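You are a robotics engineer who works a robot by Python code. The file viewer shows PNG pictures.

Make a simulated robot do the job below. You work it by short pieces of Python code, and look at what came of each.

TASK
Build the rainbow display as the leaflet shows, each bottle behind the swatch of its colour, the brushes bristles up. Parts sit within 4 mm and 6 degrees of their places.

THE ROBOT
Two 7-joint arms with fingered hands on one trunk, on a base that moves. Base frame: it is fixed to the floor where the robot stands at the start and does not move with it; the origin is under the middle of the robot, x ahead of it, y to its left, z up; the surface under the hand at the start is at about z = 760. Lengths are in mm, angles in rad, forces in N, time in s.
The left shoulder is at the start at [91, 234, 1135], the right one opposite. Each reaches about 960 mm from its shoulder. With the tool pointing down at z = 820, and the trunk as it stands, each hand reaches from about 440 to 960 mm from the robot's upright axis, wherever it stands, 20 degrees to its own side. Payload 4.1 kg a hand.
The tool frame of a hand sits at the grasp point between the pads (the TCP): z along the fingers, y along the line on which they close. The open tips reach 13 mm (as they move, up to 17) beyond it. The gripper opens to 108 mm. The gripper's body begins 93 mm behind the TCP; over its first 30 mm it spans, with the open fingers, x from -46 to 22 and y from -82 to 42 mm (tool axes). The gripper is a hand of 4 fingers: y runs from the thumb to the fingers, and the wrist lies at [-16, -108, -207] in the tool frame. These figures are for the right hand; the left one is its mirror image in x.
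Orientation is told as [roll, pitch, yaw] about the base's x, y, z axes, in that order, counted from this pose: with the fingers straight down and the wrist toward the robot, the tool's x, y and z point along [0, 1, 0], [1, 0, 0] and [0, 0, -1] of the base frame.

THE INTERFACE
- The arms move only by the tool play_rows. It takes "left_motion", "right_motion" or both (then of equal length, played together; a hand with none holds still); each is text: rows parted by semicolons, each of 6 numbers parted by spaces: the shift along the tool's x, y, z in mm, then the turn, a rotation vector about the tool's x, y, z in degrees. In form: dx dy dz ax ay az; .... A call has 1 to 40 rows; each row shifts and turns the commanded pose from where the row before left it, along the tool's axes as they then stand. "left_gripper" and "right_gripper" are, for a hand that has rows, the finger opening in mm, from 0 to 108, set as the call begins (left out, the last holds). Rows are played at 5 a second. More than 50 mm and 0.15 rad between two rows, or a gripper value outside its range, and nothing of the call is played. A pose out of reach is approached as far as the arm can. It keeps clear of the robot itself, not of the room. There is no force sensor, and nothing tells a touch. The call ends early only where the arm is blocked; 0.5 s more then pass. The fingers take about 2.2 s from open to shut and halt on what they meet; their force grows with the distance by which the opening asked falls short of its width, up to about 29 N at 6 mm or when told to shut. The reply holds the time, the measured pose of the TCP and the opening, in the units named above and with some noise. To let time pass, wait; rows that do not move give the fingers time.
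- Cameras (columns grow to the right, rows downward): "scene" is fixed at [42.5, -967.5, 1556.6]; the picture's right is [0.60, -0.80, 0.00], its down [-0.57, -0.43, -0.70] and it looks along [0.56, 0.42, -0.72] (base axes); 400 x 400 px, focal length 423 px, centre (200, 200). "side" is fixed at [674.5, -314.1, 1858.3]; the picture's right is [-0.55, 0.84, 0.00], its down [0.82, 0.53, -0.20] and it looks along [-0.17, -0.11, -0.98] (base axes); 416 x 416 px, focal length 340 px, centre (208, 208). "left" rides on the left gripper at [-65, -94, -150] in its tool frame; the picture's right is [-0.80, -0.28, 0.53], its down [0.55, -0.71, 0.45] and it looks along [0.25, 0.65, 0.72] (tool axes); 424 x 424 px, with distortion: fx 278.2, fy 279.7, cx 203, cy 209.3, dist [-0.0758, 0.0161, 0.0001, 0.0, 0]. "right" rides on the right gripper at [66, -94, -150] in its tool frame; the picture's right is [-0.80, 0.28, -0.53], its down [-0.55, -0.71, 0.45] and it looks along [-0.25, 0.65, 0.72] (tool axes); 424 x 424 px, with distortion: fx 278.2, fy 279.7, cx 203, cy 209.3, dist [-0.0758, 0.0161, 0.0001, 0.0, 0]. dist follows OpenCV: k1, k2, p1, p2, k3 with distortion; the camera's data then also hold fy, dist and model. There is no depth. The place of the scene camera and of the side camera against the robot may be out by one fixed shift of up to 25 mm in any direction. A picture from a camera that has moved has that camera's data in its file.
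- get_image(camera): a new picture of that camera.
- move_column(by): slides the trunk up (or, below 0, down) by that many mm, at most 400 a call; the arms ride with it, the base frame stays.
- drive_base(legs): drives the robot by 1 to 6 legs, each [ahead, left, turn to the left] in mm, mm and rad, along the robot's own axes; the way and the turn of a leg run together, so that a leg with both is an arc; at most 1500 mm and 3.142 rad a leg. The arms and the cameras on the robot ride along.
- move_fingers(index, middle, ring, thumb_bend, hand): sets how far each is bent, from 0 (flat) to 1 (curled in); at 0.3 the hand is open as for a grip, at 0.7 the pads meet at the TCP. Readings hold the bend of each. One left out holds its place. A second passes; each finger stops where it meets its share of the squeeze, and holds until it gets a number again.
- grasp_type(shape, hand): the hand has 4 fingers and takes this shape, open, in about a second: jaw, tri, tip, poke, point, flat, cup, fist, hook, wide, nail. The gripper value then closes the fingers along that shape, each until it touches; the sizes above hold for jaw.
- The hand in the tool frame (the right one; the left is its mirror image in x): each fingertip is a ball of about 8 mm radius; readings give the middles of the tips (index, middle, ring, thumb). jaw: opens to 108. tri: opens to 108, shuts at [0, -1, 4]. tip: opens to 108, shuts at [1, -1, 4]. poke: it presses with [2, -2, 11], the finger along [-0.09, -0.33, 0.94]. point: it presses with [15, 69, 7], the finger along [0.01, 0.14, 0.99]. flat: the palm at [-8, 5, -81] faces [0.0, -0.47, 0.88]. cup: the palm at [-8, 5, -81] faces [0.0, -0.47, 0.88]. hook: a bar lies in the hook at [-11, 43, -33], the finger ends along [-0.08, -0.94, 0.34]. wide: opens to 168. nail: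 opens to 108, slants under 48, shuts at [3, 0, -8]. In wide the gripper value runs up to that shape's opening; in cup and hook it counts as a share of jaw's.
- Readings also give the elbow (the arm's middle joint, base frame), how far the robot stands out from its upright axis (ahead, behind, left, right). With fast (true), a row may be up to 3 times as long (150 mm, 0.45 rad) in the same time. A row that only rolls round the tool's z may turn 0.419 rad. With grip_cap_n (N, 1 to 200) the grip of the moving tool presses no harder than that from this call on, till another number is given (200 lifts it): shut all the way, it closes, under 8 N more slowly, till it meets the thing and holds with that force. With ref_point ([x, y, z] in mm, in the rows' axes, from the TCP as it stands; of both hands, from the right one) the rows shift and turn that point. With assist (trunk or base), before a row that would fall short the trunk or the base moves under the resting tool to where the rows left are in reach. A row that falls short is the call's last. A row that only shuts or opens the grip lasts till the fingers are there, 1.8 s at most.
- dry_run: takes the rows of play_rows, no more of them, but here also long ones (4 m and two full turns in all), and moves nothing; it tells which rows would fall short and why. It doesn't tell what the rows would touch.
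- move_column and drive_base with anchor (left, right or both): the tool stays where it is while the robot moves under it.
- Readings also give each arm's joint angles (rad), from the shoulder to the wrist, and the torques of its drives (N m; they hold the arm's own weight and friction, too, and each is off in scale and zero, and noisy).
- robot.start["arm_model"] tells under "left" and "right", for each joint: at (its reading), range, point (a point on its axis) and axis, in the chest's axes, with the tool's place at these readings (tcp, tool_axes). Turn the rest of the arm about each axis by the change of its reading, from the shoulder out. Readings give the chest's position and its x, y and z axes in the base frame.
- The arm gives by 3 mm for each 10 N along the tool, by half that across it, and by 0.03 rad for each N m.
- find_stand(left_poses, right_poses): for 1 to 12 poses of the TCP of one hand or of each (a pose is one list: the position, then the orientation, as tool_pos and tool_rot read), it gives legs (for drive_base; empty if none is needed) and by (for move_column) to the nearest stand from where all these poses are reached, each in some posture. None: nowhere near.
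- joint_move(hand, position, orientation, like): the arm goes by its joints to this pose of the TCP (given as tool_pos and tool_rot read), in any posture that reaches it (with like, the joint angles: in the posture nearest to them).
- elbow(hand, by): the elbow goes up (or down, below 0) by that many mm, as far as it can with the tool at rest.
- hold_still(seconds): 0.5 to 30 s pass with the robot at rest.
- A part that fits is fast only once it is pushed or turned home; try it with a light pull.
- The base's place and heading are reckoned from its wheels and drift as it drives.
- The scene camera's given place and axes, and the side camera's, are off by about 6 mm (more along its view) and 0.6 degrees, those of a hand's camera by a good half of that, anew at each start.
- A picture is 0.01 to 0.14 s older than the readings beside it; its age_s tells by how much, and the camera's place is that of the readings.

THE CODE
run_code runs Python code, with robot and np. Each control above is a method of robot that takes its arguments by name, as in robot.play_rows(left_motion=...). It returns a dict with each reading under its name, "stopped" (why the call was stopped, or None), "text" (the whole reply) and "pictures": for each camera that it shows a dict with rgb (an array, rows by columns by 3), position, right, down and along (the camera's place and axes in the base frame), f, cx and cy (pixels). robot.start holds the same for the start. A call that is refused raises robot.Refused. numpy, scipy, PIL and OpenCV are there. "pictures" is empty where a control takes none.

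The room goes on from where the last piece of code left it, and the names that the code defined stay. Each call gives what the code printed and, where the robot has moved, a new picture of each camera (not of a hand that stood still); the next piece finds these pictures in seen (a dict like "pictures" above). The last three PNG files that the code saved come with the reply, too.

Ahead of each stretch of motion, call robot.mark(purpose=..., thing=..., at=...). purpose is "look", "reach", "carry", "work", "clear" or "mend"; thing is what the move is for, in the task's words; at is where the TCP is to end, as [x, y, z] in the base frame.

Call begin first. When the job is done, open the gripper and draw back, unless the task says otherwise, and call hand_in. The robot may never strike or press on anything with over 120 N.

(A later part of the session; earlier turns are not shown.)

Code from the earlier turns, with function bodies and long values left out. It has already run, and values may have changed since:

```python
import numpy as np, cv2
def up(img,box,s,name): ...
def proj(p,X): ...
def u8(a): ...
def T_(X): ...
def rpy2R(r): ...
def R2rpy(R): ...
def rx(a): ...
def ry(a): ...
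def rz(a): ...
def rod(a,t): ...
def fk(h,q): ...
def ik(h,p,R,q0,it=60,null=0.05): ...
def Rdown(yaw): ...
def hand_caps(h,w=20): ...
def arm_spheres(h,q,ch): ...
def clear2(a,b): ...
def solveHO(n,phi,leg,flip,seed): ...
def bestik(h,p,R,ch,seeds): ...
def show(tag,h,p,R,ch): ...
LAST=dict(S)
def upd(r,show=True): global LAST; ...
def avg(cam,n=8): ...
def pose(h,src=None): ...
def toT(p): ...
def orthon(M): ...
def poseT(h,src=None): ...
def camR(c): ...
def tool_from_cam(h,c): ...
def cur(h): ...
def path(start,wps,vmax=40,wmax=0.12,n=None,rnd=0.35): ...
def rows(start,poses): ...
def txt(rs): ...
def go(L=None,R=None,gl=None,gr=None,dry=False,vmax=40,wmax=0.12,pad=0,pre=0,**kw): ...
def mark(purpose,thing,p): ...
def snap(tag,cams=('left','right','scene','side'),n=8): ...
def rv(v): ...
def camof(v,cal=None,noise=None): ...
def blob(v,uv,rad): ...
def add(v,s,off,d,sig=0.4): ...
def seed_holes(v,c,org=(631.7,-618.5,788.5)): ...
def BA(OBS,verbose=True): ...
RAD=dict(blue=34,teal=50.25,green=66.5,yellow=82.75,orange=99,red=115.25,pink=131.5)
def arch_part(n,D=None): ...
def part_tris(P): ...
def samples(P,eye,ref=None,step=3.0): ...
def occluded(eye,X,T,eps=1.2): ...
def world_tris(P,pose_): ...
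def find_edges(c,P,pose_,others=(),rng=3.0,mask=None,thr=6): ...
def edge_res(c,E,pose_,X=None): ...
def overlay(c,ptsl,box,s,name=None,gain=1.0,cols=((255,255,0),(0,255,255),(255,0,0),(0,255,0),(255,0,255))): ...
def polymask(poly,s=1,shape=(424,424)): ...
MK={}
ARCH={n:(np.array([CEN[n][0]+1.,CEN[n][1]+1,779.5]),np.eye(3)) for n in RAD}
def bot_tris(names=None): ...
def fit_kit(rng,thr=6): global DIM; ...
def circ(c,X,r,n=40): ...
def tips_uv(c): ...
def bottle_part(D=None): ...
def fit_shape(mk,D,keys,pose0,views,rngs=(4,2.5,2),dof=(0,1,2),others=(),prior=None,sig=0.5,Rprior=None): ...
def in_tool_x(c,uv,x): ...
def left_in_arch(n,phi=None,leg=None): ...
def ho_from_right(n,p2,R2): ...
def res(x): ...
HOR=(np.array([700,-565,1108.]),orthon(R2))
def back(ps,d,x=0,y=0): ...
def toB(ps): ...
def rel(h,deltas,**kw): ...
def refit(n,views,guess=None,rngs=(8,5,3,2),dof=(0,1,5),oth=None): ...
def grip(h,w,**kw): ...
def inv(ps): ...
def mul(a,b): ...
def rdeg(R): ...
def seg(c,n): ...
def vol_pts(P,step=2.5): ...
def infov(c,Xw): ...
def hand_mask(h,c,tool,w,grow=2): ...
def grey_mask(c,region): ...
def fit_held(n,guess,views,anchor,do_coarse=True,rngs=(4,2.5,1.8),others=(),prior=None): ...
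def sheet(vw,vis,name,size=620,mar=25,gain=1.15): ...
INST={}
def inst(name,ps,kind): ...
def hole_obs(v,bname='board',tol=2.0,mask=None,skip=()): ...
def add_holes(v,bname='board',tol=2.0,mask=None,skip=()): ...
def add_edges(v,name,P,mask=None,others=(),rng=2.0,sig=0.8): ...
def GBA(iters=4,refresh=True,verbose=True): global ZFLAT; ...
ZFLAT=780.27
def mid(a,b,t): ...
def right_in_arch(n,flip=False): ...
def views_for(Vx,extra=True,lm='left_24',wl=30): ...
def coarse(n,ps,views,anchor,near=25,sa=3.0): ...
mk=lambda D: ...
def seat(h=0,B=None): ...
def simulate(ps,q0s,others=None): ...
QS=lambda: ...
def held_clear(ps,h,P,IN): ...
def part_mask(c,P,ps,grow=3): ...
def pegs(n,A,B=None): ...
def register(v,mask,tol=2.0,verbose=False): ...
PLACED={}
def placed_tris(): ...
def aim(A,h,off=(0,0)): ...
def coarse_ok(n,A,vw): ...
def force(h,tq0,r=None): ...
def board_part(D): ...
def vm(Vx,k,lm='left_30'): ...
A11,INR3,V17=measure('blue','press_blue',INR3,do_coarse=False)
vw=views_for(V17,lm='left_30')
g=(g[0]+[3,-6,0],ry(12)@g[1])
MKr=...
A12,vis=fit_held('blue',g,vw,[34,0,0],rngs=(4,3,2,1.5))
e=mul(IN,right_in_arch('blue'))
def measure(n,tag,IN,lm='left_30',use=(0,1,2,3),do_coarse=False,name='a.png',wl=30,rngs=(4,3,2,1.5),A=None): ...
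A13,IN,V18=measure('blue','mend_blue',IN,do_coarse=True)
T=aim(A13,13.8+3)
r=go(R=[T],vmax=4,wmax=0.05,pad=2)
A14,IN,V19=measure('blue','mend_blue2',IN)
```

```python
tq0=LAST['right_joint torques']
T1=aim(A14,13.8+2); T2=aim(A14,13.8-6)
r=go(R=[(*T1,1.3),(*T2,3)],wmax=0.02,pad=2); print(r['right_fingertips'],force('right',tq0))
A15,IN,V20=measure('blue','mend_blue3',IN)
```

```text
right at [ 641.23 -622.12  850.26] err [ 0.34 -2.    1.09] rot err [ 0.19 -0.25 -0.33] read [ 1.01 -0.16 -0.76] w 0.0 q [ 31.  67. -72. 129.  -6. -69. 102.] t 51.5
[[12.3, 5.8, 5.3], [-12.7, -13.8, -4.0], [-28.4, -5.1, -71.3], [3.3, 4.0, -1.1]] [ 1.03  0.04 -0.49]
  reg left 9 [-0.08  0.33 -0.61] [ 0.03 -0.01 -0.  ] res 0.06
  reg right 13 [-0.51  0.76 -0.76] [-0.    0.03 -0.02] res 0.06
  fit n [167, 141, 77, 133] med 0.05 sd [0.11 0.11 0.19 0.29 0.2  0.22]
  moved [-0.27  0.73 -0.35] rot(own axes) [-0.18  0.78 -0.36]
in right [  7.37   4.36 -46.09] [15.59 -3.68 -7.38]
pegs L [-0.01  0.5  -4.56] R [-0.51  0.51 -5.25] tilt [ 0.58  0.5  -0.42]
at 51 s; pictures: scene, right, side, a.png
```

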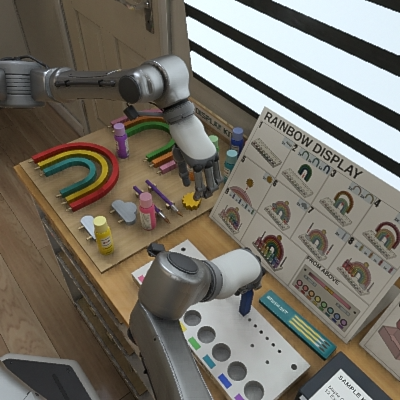

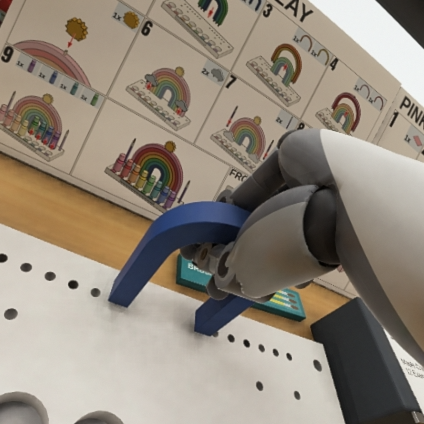

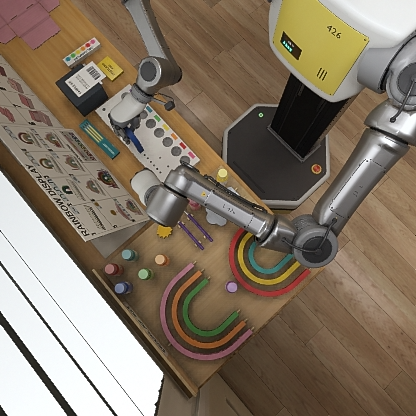

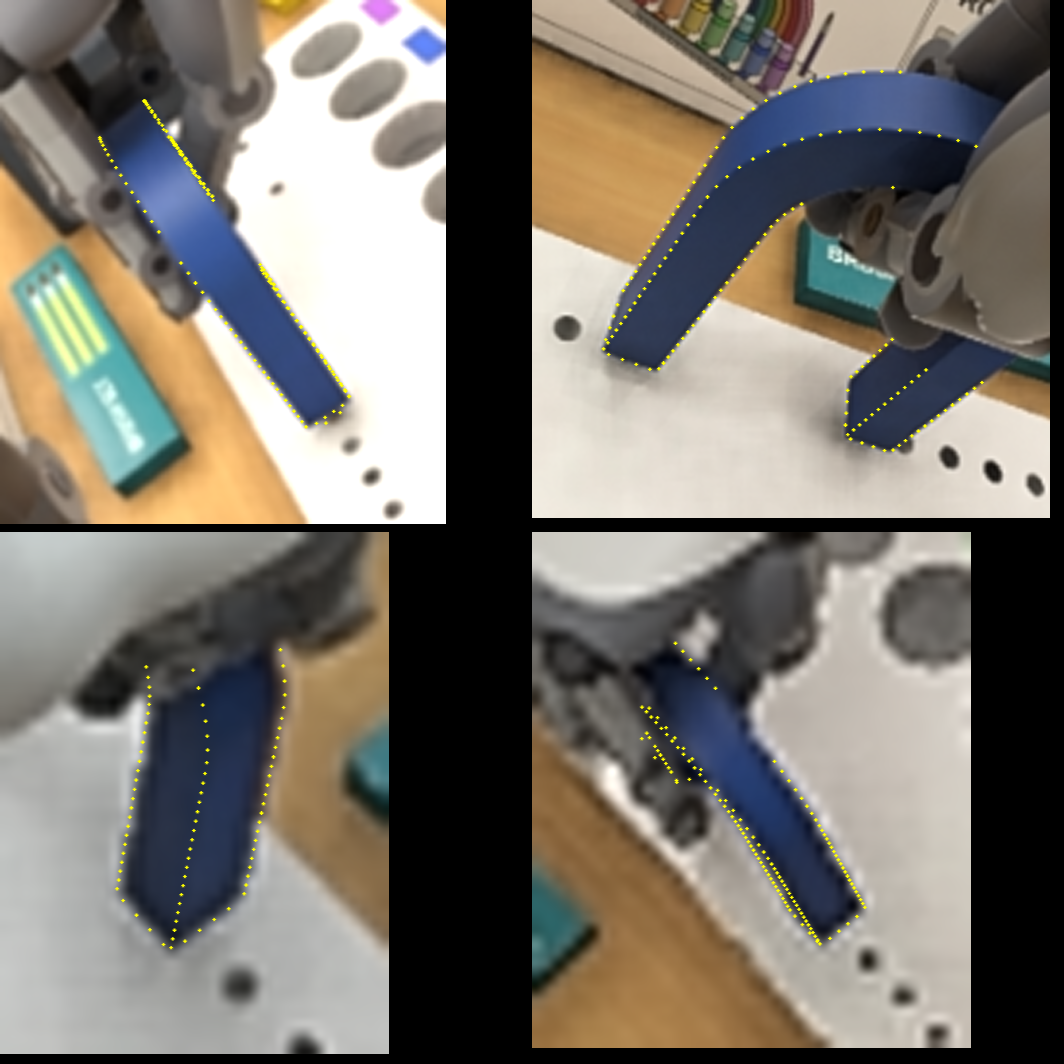

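```python
T2=aim(A15,1-7)
mark('work','blue arch',aim(A15,1)[0])
r=go(R=[(*T2,4)],wmax=0.02,pad=2); print(r['right_fingertips'],force('right',tq0))
A16,IN2,V21=measure('blue','mend_blue4',IN,A=seat(1))
```

```text
right at [ 640.13 -623.37  836.23] err [-0.81 -1.5   0.73] rot err [0.03 0.47 0.07] read [0.59 0.58 0.87] w 0.0 q [ 30.  66. -72. 127.  -7. -68. 102.] t 53.6
[[11.4, 8.0, 5.7], [-10.8, -10.7, -3.7], [-26.2, -4.0, -71.1], [4.3, 6.9, -1.7]] [ 1.6  -3.75  6.04]
  reg left 8 [-0.11  0.54 -0.4 ] [ 0.02 -0.01 -0.01] res 0.04
  reg right 13 [0.02 0.77 0.81] [-0.07  0.03 -0.  ] res 0.06
  fit n [168, 148, 71, 125] med 0.04 sd [0.1  0.11 0.16 0.27 0.18 0.22]
  moved [ 0.03  0.84 -0.22] rot(own axes) [-0.37  0.28  0.07]
in right [  9.99   5.12 -50.27] [15.38 -3.75 -6.93]
pegs L [ -0.28   0.7  -13.06] R [ -0.72   0.7  -12.97] tilt [-0.07  0.28 -0.37]
at 54 s; pictures: scene, right, side, a.png
```

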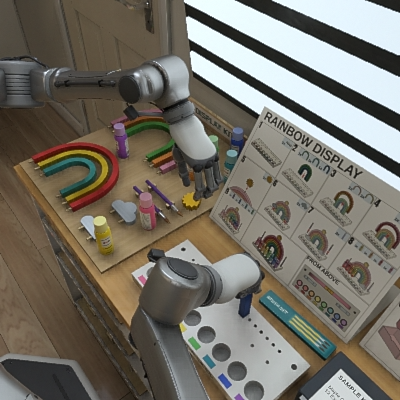

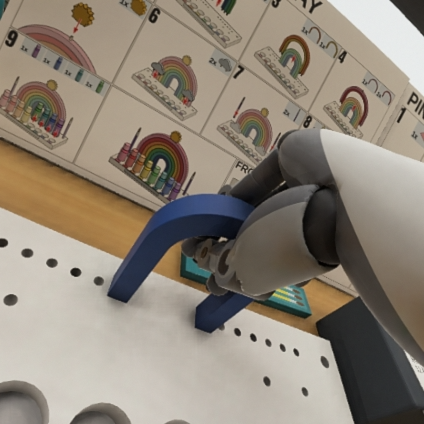

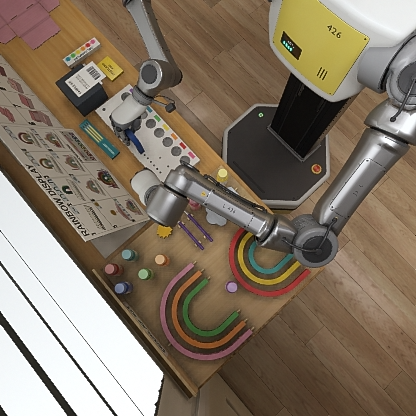

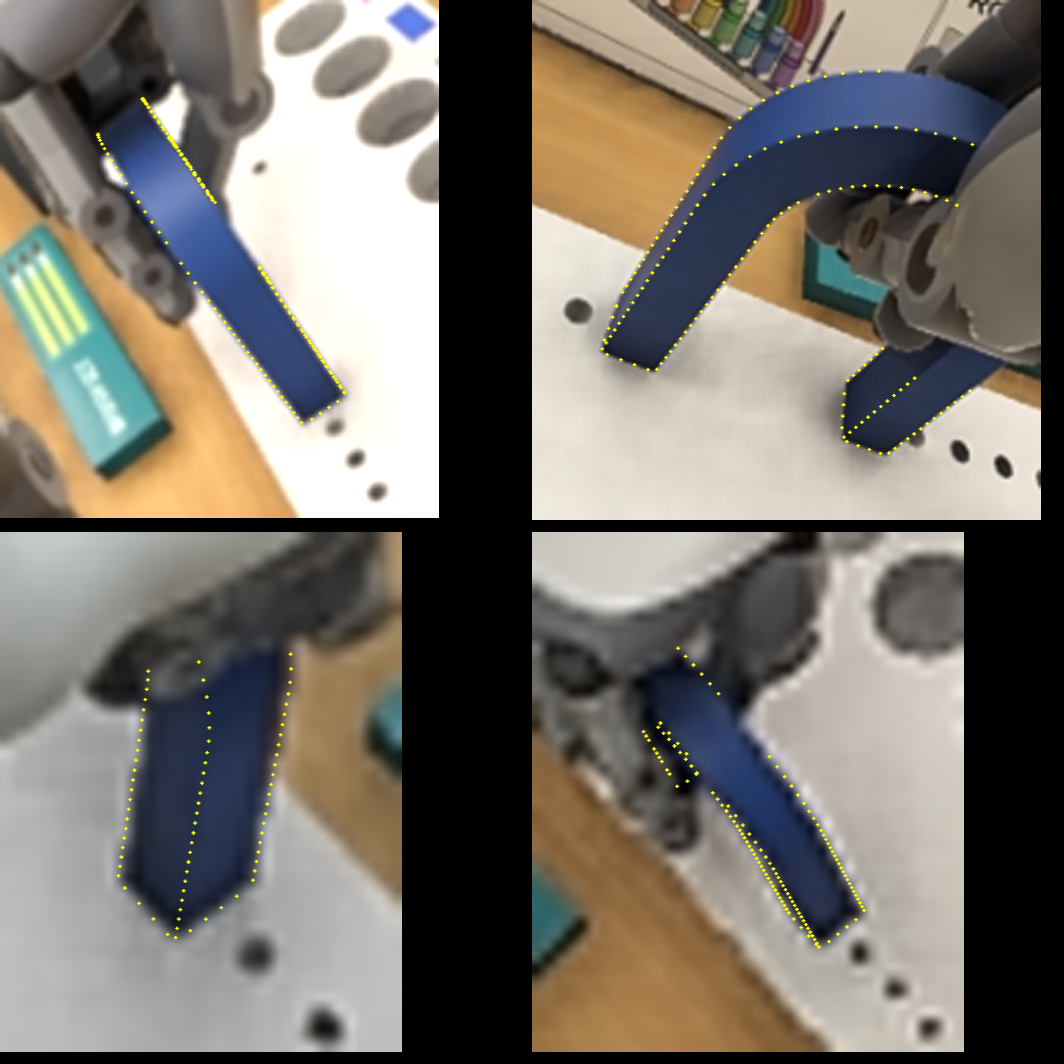

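```python
mark('clear','blue arch',[633,-617,915])
r=rel('right',[(0,1,4),(0,1,3),(0,0,0),(0,0,0),(0,0,0),(0,0,0),(0,0,0)],right_gripper=64)
pr=cur('right')
r=go(R=[(pr[0]+[-3,2,45],mid(pr,(pr[0],Rdown(0)),0.4)[1],20),([633,-617,912],Rdown(0),20)],wmax=0.06,pad=1)
MK['right_shut']=MK['right_48']
A17,_,V22=measure('blue','free_blue',IN,A=seat(1))
MK['right_shut']=MK['right_shut0']
```

```text
right at [ 640.16 -620.29  844.21] w 64.3 tips [[9.8, 38.4, 4.2], [-9.3, 40.4, 3.4], [-27.3, -8.1, -58.4], [-3.1, -40.7, 2.4]] tq [12.21, 5.99, 4.33, 3.01, 0.16, 1.49, 0.06] t 55.5
right at [ 633.39 -615.2   909.95] err [ 0.39  1.8  -2.05] rot err [ 0.15 -0.07  0.12] read [ 0.28 -0.99 -0.35] w 64.4 q [ 47.  73. -71. 136.  28. -71.  86.] t 57.4
  reg left 10 [-0.04  0.46 -0.53] [ 0.03 -0.01  0.02] res 0.07
  reg right 12 [-0.67 -0.95  0.14] [-0.08  0.03  0.03] res 0.06
  fit n [201, 169, 180, 142] med 0.05 sd [0.09 0.15 0.24 0.36 0.18 0.23]
  moved [1.81 0.83 0.4 ] rot(own axes) [-0.    1.2   0.03]
in right [ 0.4   2.09 21.92] [ 1.25 -0.03  0.42]
pegs L [ -0.48   0.78 -12.39] R [ -0.48   0.78 -12.36] tilt [-0.03  1.2  -0.  ]
at 57 s; pictures: scene, right, side, a.png
```

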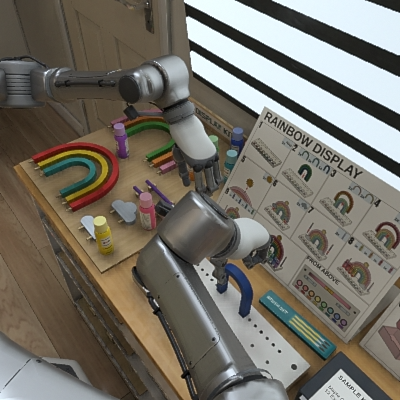

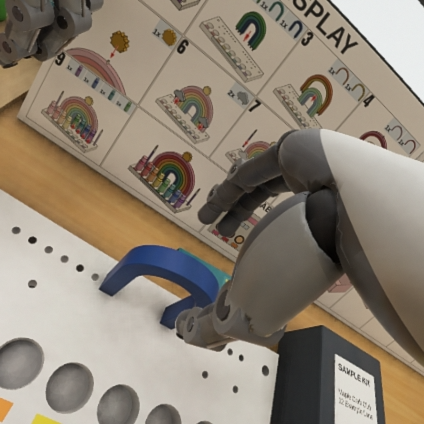

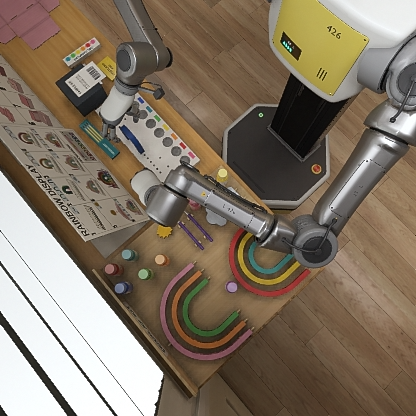

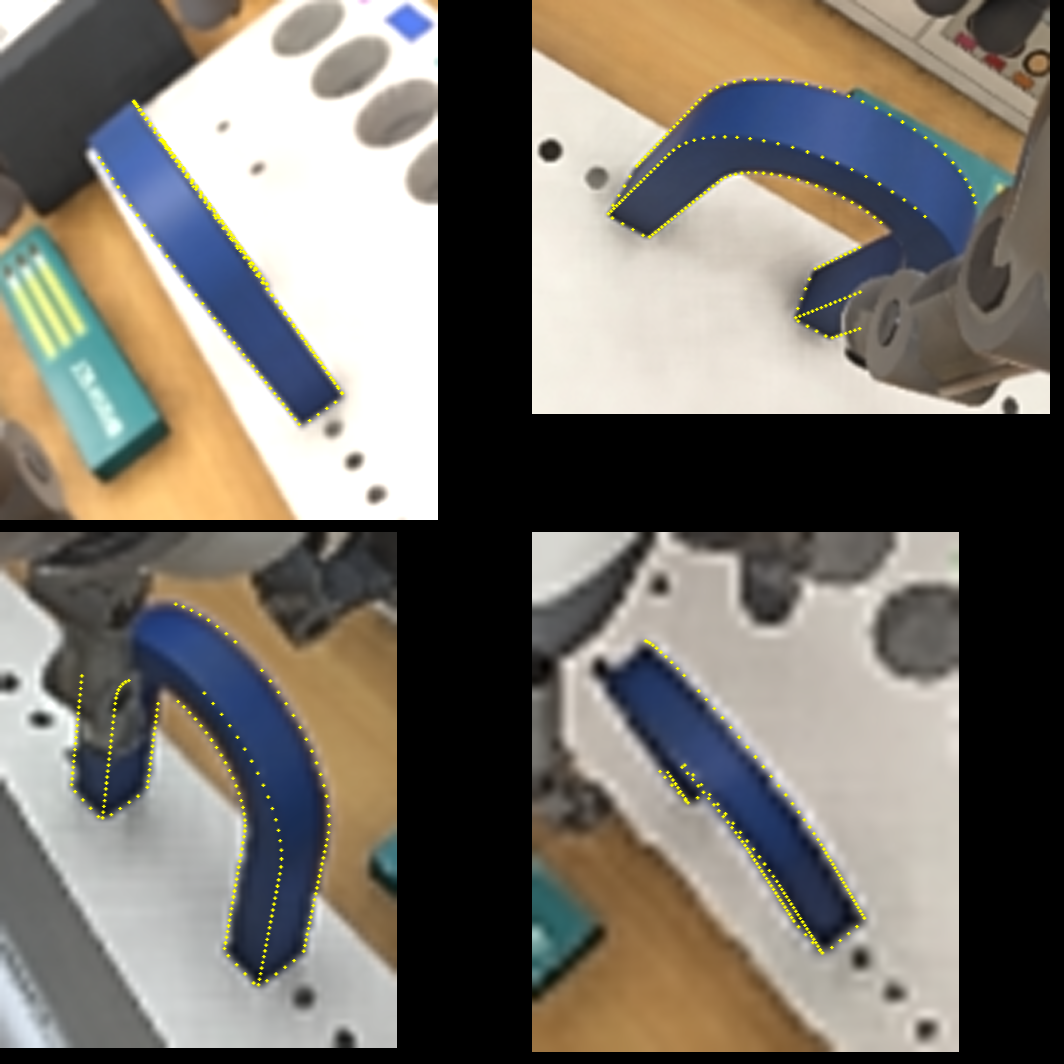

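```python
top=A17[0]+A17[1]@[34+7.3,0,0]; print(top)
Rp=ry(-12)@Rdown(0); print(Rp@np.array([-0.09,-0.33,0.94]))
PK=np.array([2.7,0.6,3.5])   # ball centre of the poking finger
def poke_at(P,h,R=Rp): return (P+[0,0,8+h]-R@PK,R)
mark('work','blue arch',poke_at(top,0)[0])
r=go(R=[poke_at(top,13)],vmax=10)
r=upd(robot.grasp_type(shape='poke',hand='right')); print(r['right_fingertips'],r['right_width'])
V23=snap('poke0',('left','right'))
c=camof(V23['left']); p,R=camof(V23['right'])['tool']
overlay(c,[np.vstack([circ(c,p+R@t,8) for t in V23['right']['tips']]),proj(c,top)],(100,0,300,200),5,'a.png')
print(p+R@V23['right']['tips'][0]-top)
```

```text
[ 634.91 -616.22  892.48]
[-0.13 -0.09 -0.99]
right at [ 633.42 -618.17  915.37] err [-0.18  0.75 -1.41] rot err [-0.23  0.17  0.24] read [1.13 0.24 0.03] w 64.4 q [ 40.  73. -71. 138.   8. -71.  91.] t 58.5
[[2.0, 4.3, 4.7], [-9.5, -3.9, -47.8], [-26.6, -8.0, -54.6], [6.5, -1.0, -42.7]] 0.0
[ 3.19 -0.15 19.23]
at 60 s; pictures: scene, right, side, a.png
```

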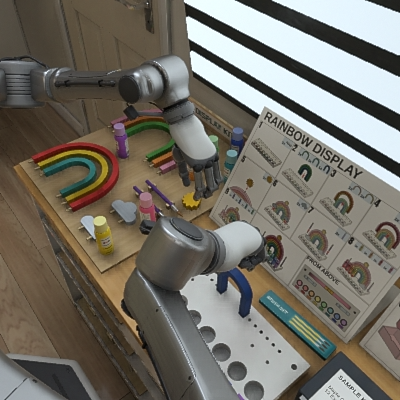

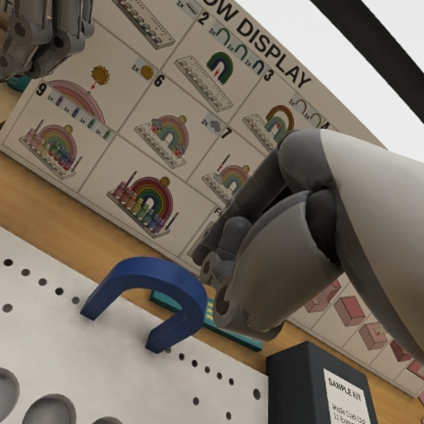

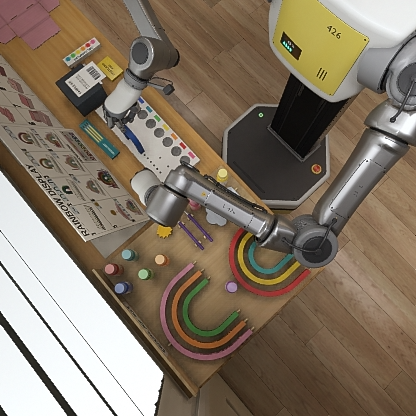

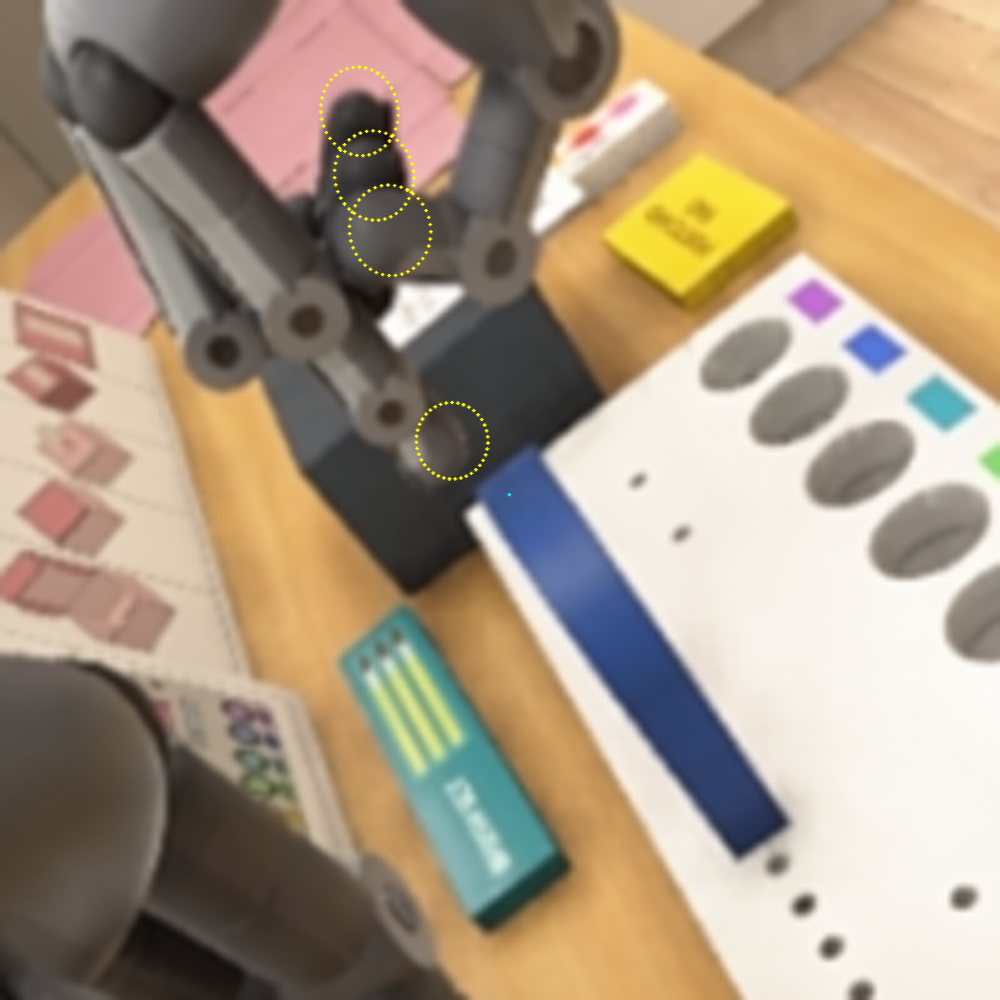

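```python
r=go(R=[(*poke_at(top,2),6)],pad=1); tq0=r['right_joint torques']; print(r['right_fingertips'][0])
r=go(R=[(*poke_at(top,-10),4)],pad=2); print(r['right_fingertips'][0],force('right',tq0))
MK['right_shut']=MK['right_48']
A18,_,V24=measure('blue','poke1',IN,A=A17)
```

```text
right at [ 634.54 -618.29  905.3 ] err [ 0.94  0.63 -0.48] rot err [ 0.18 -0.02 -0.25] read [-0.64 -1.46  0.9 ] w 0.0 q [ 38.  72. -71. 136.   6. -70.  92.] t 61.3
[1.7, -0.1, 3.3]
right at [ 633.94 -620.41  900.26] err [ 0.34 -1.49  6.48] rot err [ 0.02 -0.47 -0.3 ] read [ 0.85 -0.35  0.34] w 0.0 q [ 38.  72. -72. 136.   5. -69.  93.] t 62.8
[3.2, -2.3, 1.2] [ 4.29 -0.72 15.68]
  reg left 10 [-0.13  0.45 -0.5 ] [ 0.03 -0.01  0.02] res 0.04
  reg right 12 [ 0.31 -0.84  0.79] [-0.03  0.    0.  ] res 0.04
  fit n [187, 173, 135, 143] med 0.04 sd [0.09 0.13 0.2  0.31 0.19 0.22]
  moved [-1.81 -0.09 -0.38] rot(own axes) [-0.09 -1.   -0.09]
in right [ 5.44 -4.14 12.65] [12.67  0.12  0.08]
pegs L [ -0.33   0.85 -12.74] R [ -0.44   0.85 -12.81] tilt [ 0.06  0.19 -0.09]
at 63 s; pictures: scene, right, side, a.png
```

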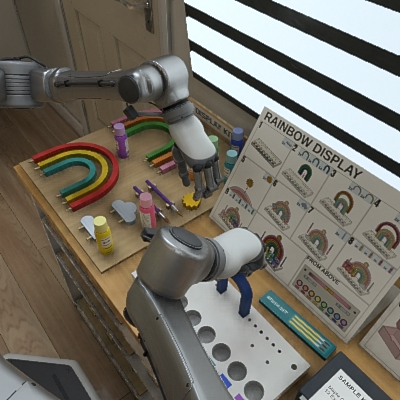

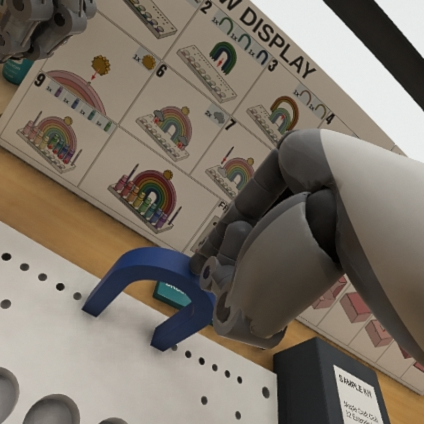

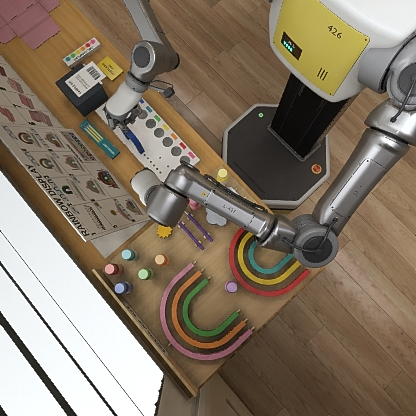

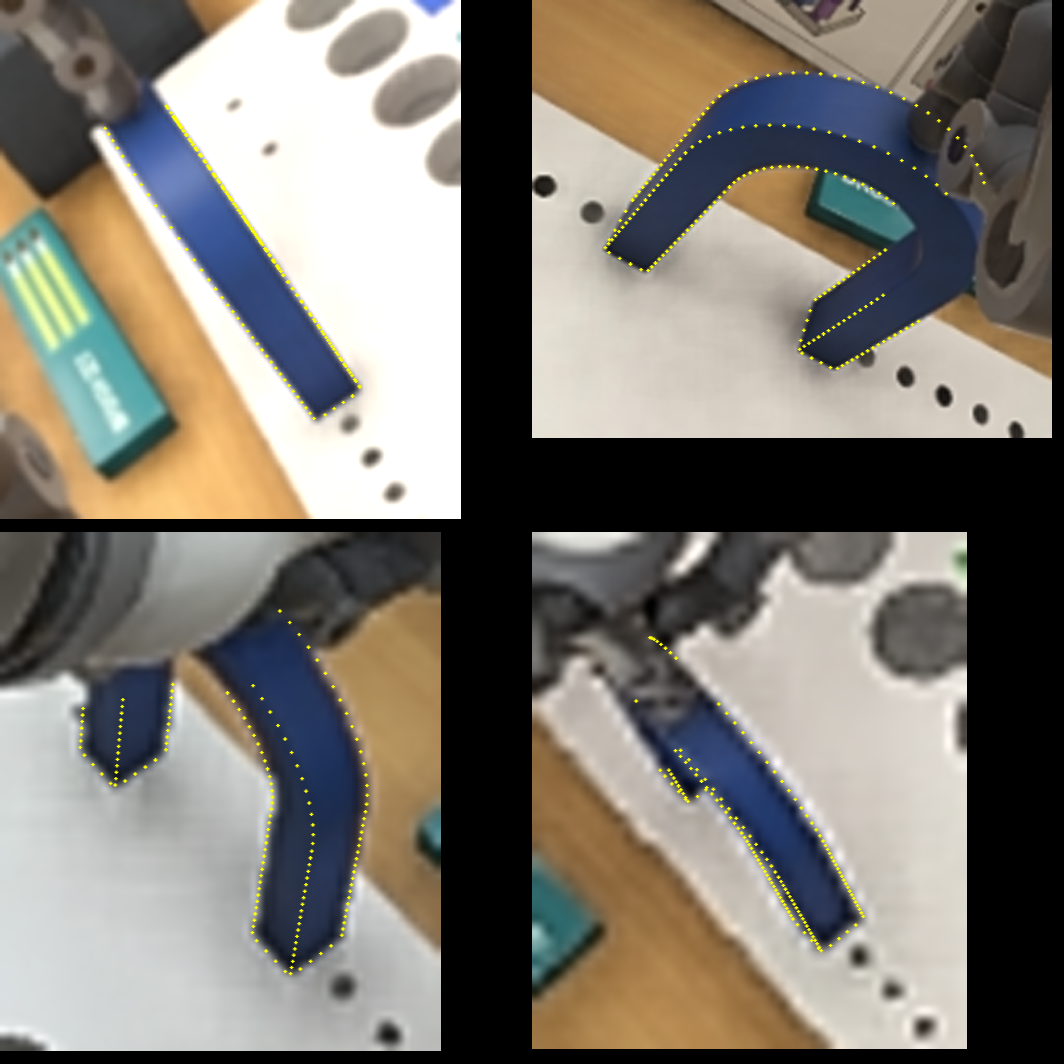

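```python
r=rel('right',[(1.5,0,-3),(1.5,0,-3),(1,0,-3),(0.5,0,-2),(0,0,0),(0,0,0)]); print(force('right',tq0))
A19,_,V25=measure('blue','poke2',IN,A=A18)
```

```text
right at [ 639.55 -619.55  899.94] w 0.0 tips [[1.6, 1.4, 2.4], [-10.0, -4.0, -51.9], [-27.4, -8.2, -59.7], [5.5, -4.3, -43.7]] tq [-2.18, 4.8, -8.5, -1.02, 6.81, 0.54, -0.49] t 64.5
[ 6.57 -2.11 39.5 ]
  reg left 10 [ 0.02  1.45 -0.21] [ 0.   -0.01 -0.03] res 0.03
  reg right 11 [-0.5  -1.21  0.81] [-0.02  0.02 -0.02] res 0.02
  fit n [163, 180, 133, 143] med 0.04 sd [0.12 0.13 0.21 0.3  0.24 0.24]
  moved [6.8  0.12 0.28] rot(own axes) [0.12 3.8  0.13]
in right [ 5.06 -2.09 12.53] [17.49 -0.08 -0.02]
pegs L [ -0.86   0.76 -12.27] R [ -0.83   0.76 -12.19] tilt [-0.07  4.    0.02]
at 64 s; pictures: scene, right, side, a.png
```

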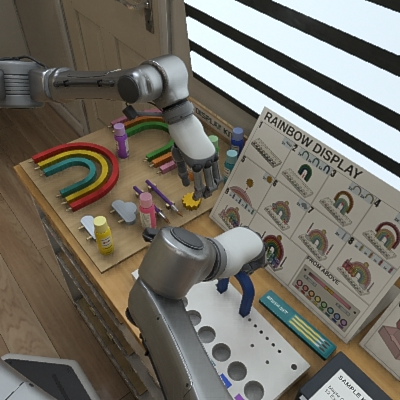

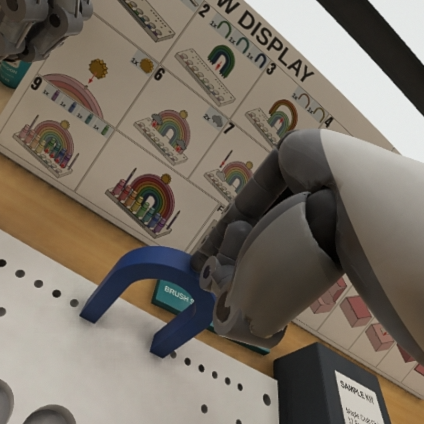

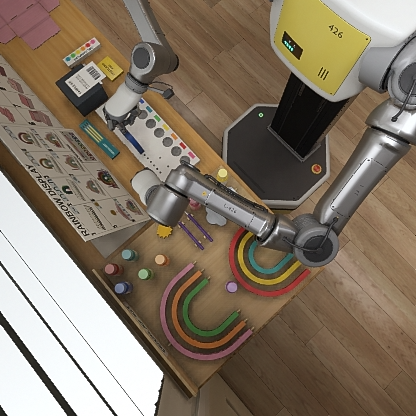

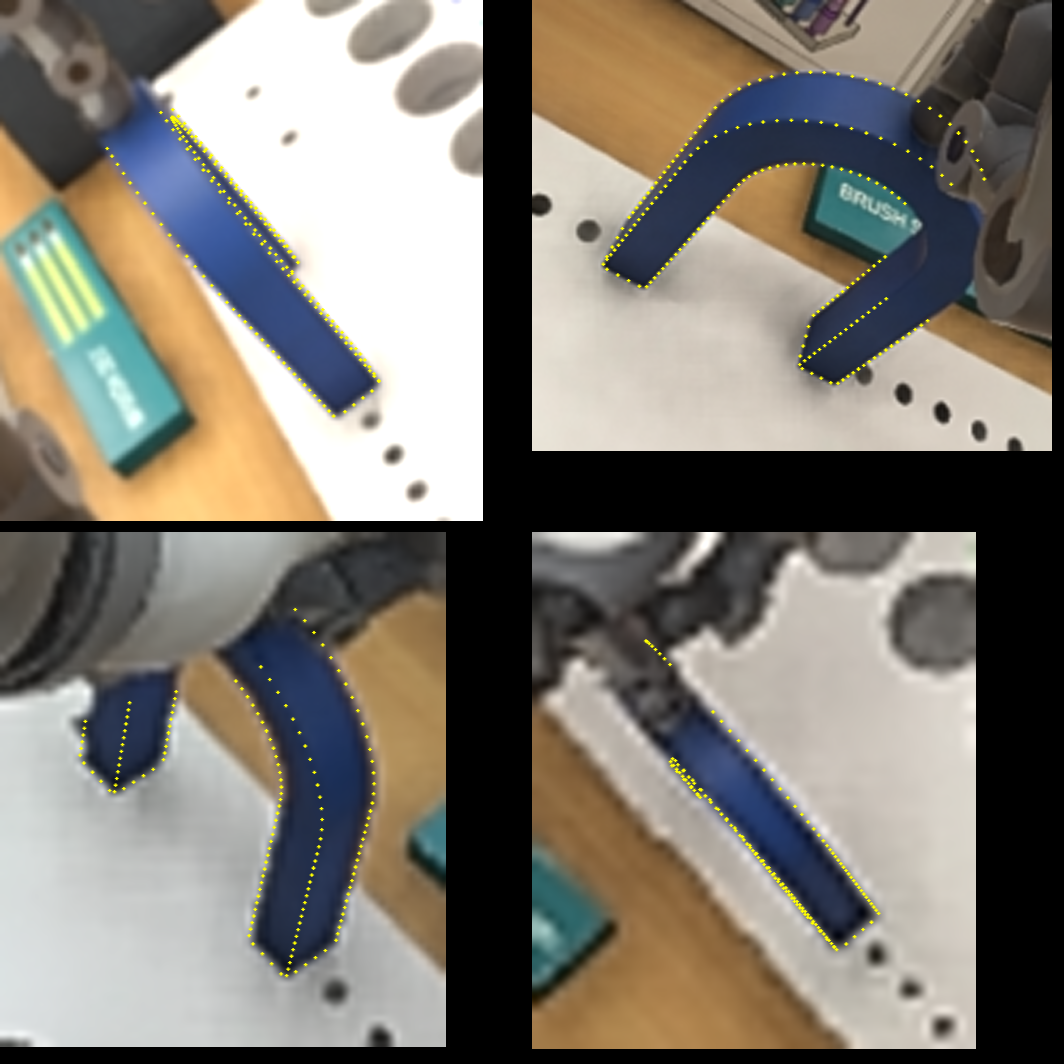

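```python
mark('clear','blue arch',[635,-618,930])
r=rel('right',[(-1.5,0,4),(-1.5,0,4),(-1.3,0,4),(0,0,4),(0,0,6),(0,0,10),(0,0,10),(0,0,0)])
A20,_,V26=measure('blue','done_blue',IN,A=A18)
MK['right_shut']=MK['right_shut0']
PLACED['blue']=(arch_part('blue'),A20)
```

```text
right at [ 633.73 -619.94  925.61] w 0.0 tips [[1.5, 0.0, 3.2], [-10.0, -4.0, -51.9], [-27.4, -8.2, -59.7], [6.5, -3.0, -43.7]] tq [15.64, 8.97, 9.04, 2.87, -2.18, 0.01, -0.06] t 66.6
  reg left 10 [-0.45  0.57  0.38] [-0.04  0.01 -0.01] res 0.06
  reg right 11 [ 0.34 -1.    0.22] [-0.05 -0.   -0.  ] res 0.05
  fit n [92, 201, 180, 171] med 0.04 sd [0.12 0.13 0.23 0.32 0.2  0.26]
  moved [-0.03 -0.28 -0.35] rot(own axes) [-0.   -0.18 -0.06]
in right [ 4.83 -9.23 37.17] [12.06  0.18  0.09]
pegs L [ -0.02   0.7  -13.06] R [ -0.13   0.7  -13.2 ] tilt [ 0.12  0.02 -0.1 ]
at 67 s; pictures: scene, right, side, a.png
```

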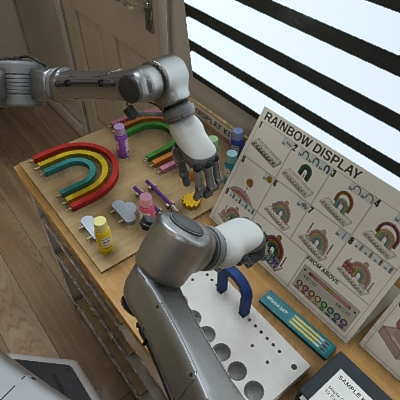

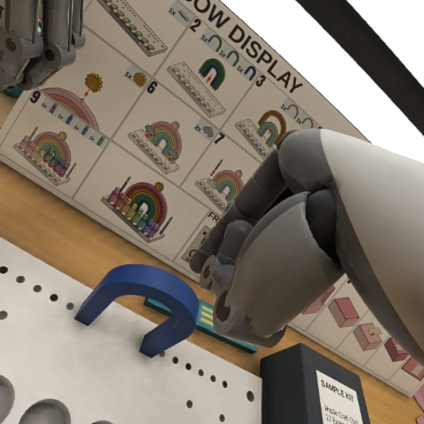

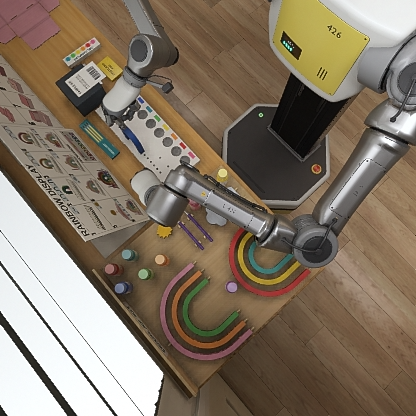

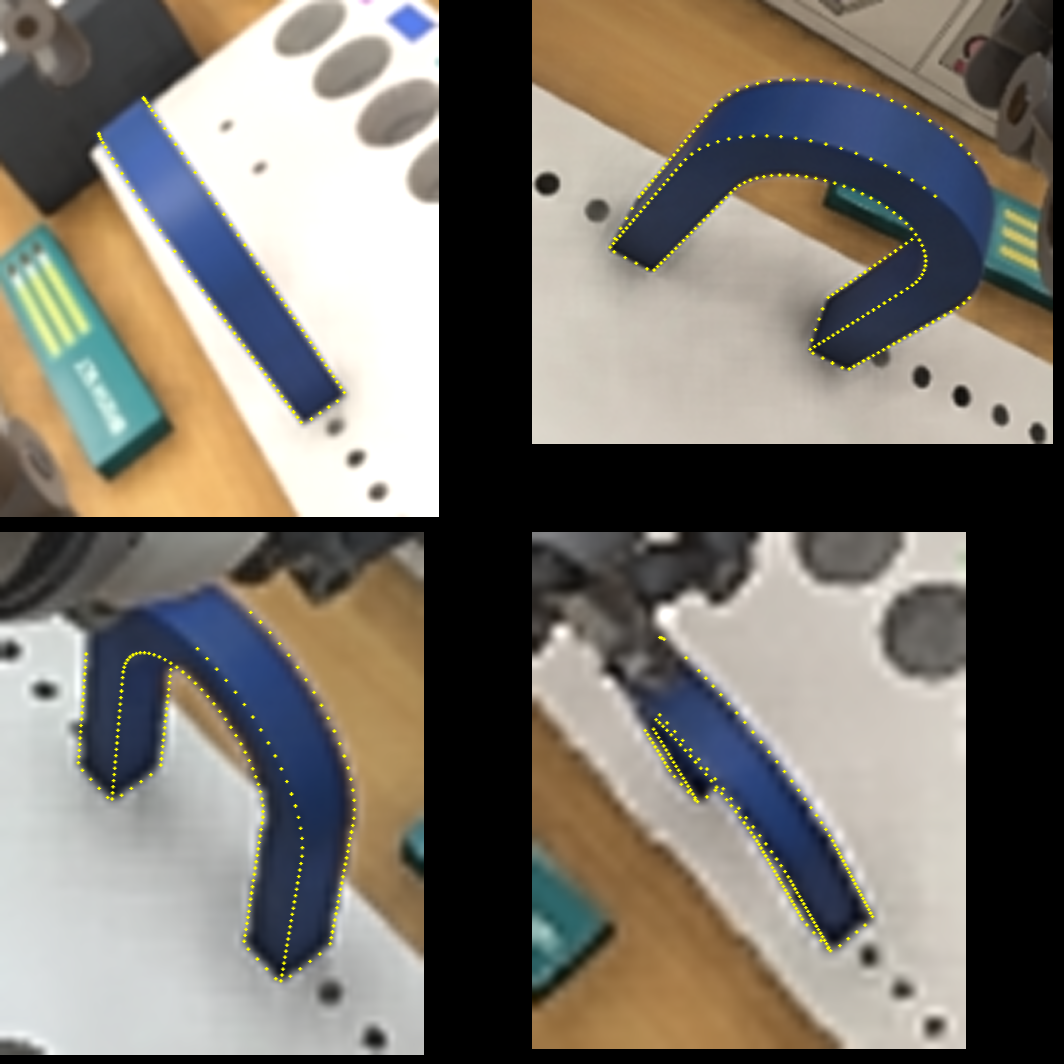

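```python
for n in('teal','yellow','red','pink'): ARCH[n]=INST['k_'+n]['ps']
for n in('green','orange'): ARCH[n]=(np.r_[ARCH[n][0][:2],ZFLAT],ARCH[n][1])
del ARCH['blue']
print({n:ARCH[n][0] for n in ARCH})
HOR=(np.array([700,-570,1108.]),HOR[1])
hv=(ARCH['teal'][0]*[1,1,0]+[0,0,825],Rdown(-90))
mark('reach','teal arch',hv[0])
upd(robot.grasp_type(shape='tri',hand='left')); upd(robot.grasp_type(shape='tri',hand='right'))
sb=back(HOR,55); pr=cur('right')
wr=[(np.array([650,-625,1020.]),mid(pr,sb,0.3)[1]),sb]
wl=[([620,-190,925],Rdown(-90)),([565,-75,880],Rdown(-90)),(*hv,25)]
ps=go(L=wl,R=wr,dry=True); simulate(ps,QS())
r=go(L=wl,R=wr,gl=26,gr=48,pad=1); print(r['left_fingertips'])
def kit_fit(tag,names,guess=None,rngs=(4,3,2,1.5),mask='left_24',dofs=(0,1,2,5),name='a.png'):
    Vx=snap(tag,('left',)); c=camof(Vx['left']); vis=[]; out={}
    for n in names:
        oth=bot_tris(['purple'])+[world_tris(arch_part(k),ARCH[k]) for k in ARCH if k!=n and abs(ARCH[k][0][0]-ARCH[n][0][0])<80]
        g=(guess or {}).get(n,ARCH[n])
        ps,_,vi=fit_shape(lambda D:arch_part(n),{},[],g,[(c,MK[mask])],rngs=rngs,dof=dofs,others=oth,prior=lambda p:np.array([(p[0][2]-ZFLAT)/0.8]))
        print(n,ps[0],ps[0]-ARCH[n][0],rdeg(ps[1])[2]); ARCH[n]=ps; vis.append(vi[0])
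    overlay(c,[np.vstack(vis),tips_uv(c)],(0,90,424,424),2.5,name,1.1); return Vx,c
Vx,c=kit_fit('hov_teal',['teal','yellow'])
```

```text
{'teal': array([559.63, -60.41, 778.04]), 'green': array([808.92, -62.96, 778.04]), 'yellow': array([559.97, -60.11, 778.06]), 'orange': array([809.39, -60.83, 778.04]), 'red': array([558.15, -55.17, 778.01]), 'pink': array([811.92, -61.81, 778.  ])}
14 rows; every row is in reach
left fingertips at the last pose, as now bent (base frame): [[499.0, -260.0, 820.0], [517.0, -264.0, 820.0], [552.0, -202.0, 884.0], [547.0, -146.0, 822.0]]
right fingertips at the last pose, as now bent (base frame): [[566.0, -798.0, 1113.0], [553.0, -806.0, 1106.0], [504.0, -819.0, 1185.0], [493.0, -736.0, 1178.0]]
arm-arm clearance [144, 170, 210, 248, 290, 330, 350, 350, 350, 350, 350, 350, 349, 349]
left at [559.43 -61.58 823.33] err [-0.19 -1.18 -1.67] rot err [-0.28  0.03  0.19] read [-0.16  2.01  0.17] w 24.7 q [ 19.  65. -30. 118.  93. -67. -52.] t 72.8
right at [ 710.13 -608.23 1146.99] err [-0.57 -0.85  0.1 ] rot err [-0.42 -0.13  0.16] read [1.81 1.32 0.11] w 46.6 q [ 71.  76. -50. 112.  99. -81. 104.] t 72.8
[[-9.0, 19.9, 3.6], [10.8, 21.3, 5.7], [26.7, -7.4, -59.7], [1.0, -21.3, 3.3]]
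  fit n [204] med 0.11 sd [0.08 0.1  0.24 0.15]
teal [559.55 -61.72 776.87] [-0.07 -1.31 -1.17] 0.21664556493219403
  fit n [251] med 0.13 sd [0.08 0.06 0.15 0.1 ]
yellow [559.66 -61.9  777.02] [-0.31 -1.78 -1.04] -0.10485491442720322
at 73 s; pictures: scene, right, left, side, a.png
```

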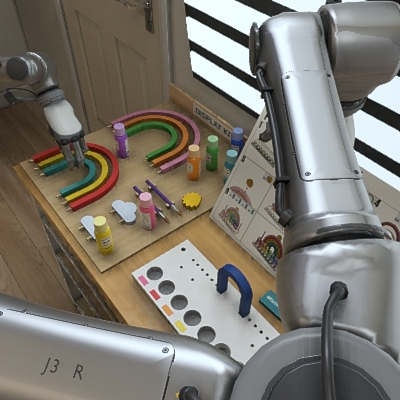

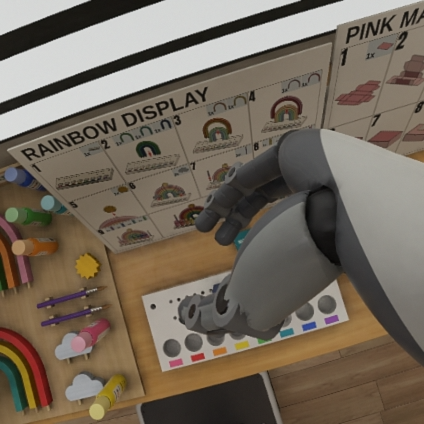

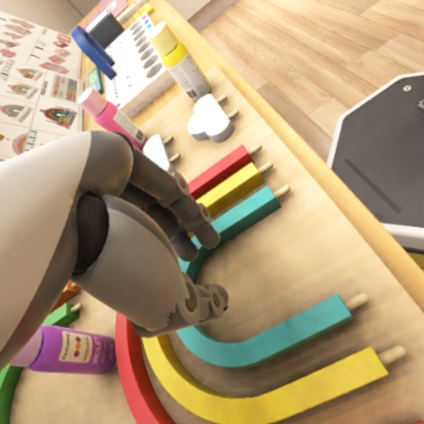

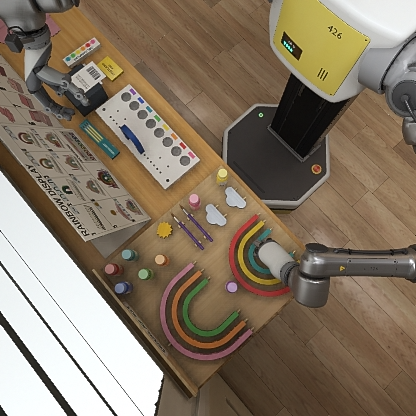

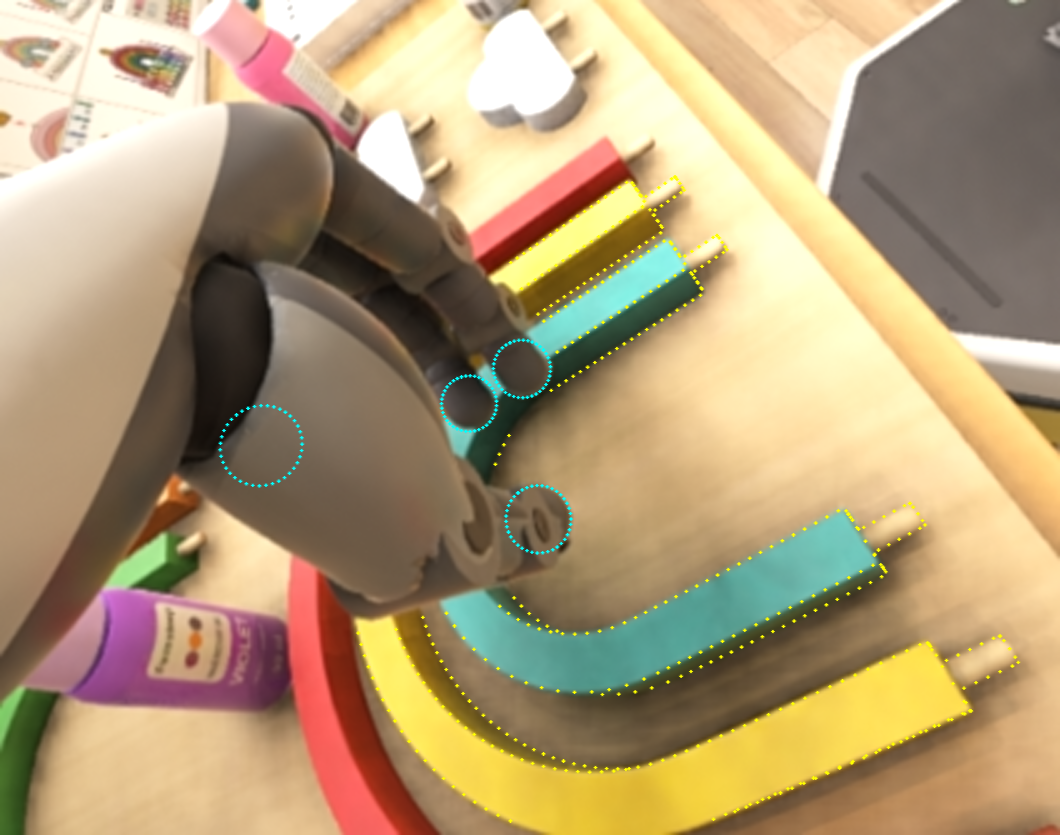

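```python
def nudge(n,push,e1,leg):
    c=ARCH[n][0]; r_=RAD[n]; z=c[2]+8.7+3.3-2.5; Rm=Rdown(-90)
    vin=c[1]+np.sqrt((r_-7.2)**2-max(e1+1,0)**2); vc=vin-21.3-9.5
    end=np.array([c[0]-leg,c[1]+push-r_,c[2]+26.5])
    return [([c[0]+e1,vc-8,z+8],Rm,16),([c[0]+e1,vc-5,z],Rm,8),([c[0]+e1,vc+push,z],Rm,7),([c[0]+e1,vc+push,z+0.01],Rm,0.02),([c[0]+e1-3,vc+push-14,z+21],Rm,14),(end+[0,0,4],Rm,25),(end,Rm,8)]
wl=nudge('teal',13,0,16)
mark('reach','teal arch',wl[-1][0])
r=go(L=wl,pad=1)
Vx,c=kit_fit('gap_teal',['teal','yellow'],guess={'teal':(ARCH['teal'][0]+[0,13,1],ARCH['teal'][1])},rngs=(9,6,4,3,2,1.5))
```

```text
left at [542.69 -96.66 805.71] err [-0.86  2.3   2.34] rot err [ 0.13 -0.18  0.16] read [ 0.57 -1.27 -0.01] w 24.8 q [ 18.  62. -34. 122.  86. -65. -47.] t 75.5
  fit n [172] med 0.09 sd [0.07 0.09 0.17 0.13]
teal [560.19 -48.35 777.41] [ 0.64 13.36  0.54] -0.8907706420453456
  fit n [112] med 0.16 sd [0.46 0.68 0.51 0.52]
yellow [560.11 -60.   777.66] [0.45 1.9  0.65] 0.11717063398073278
at 76 s; pictures: scene, left, side, a.png
```

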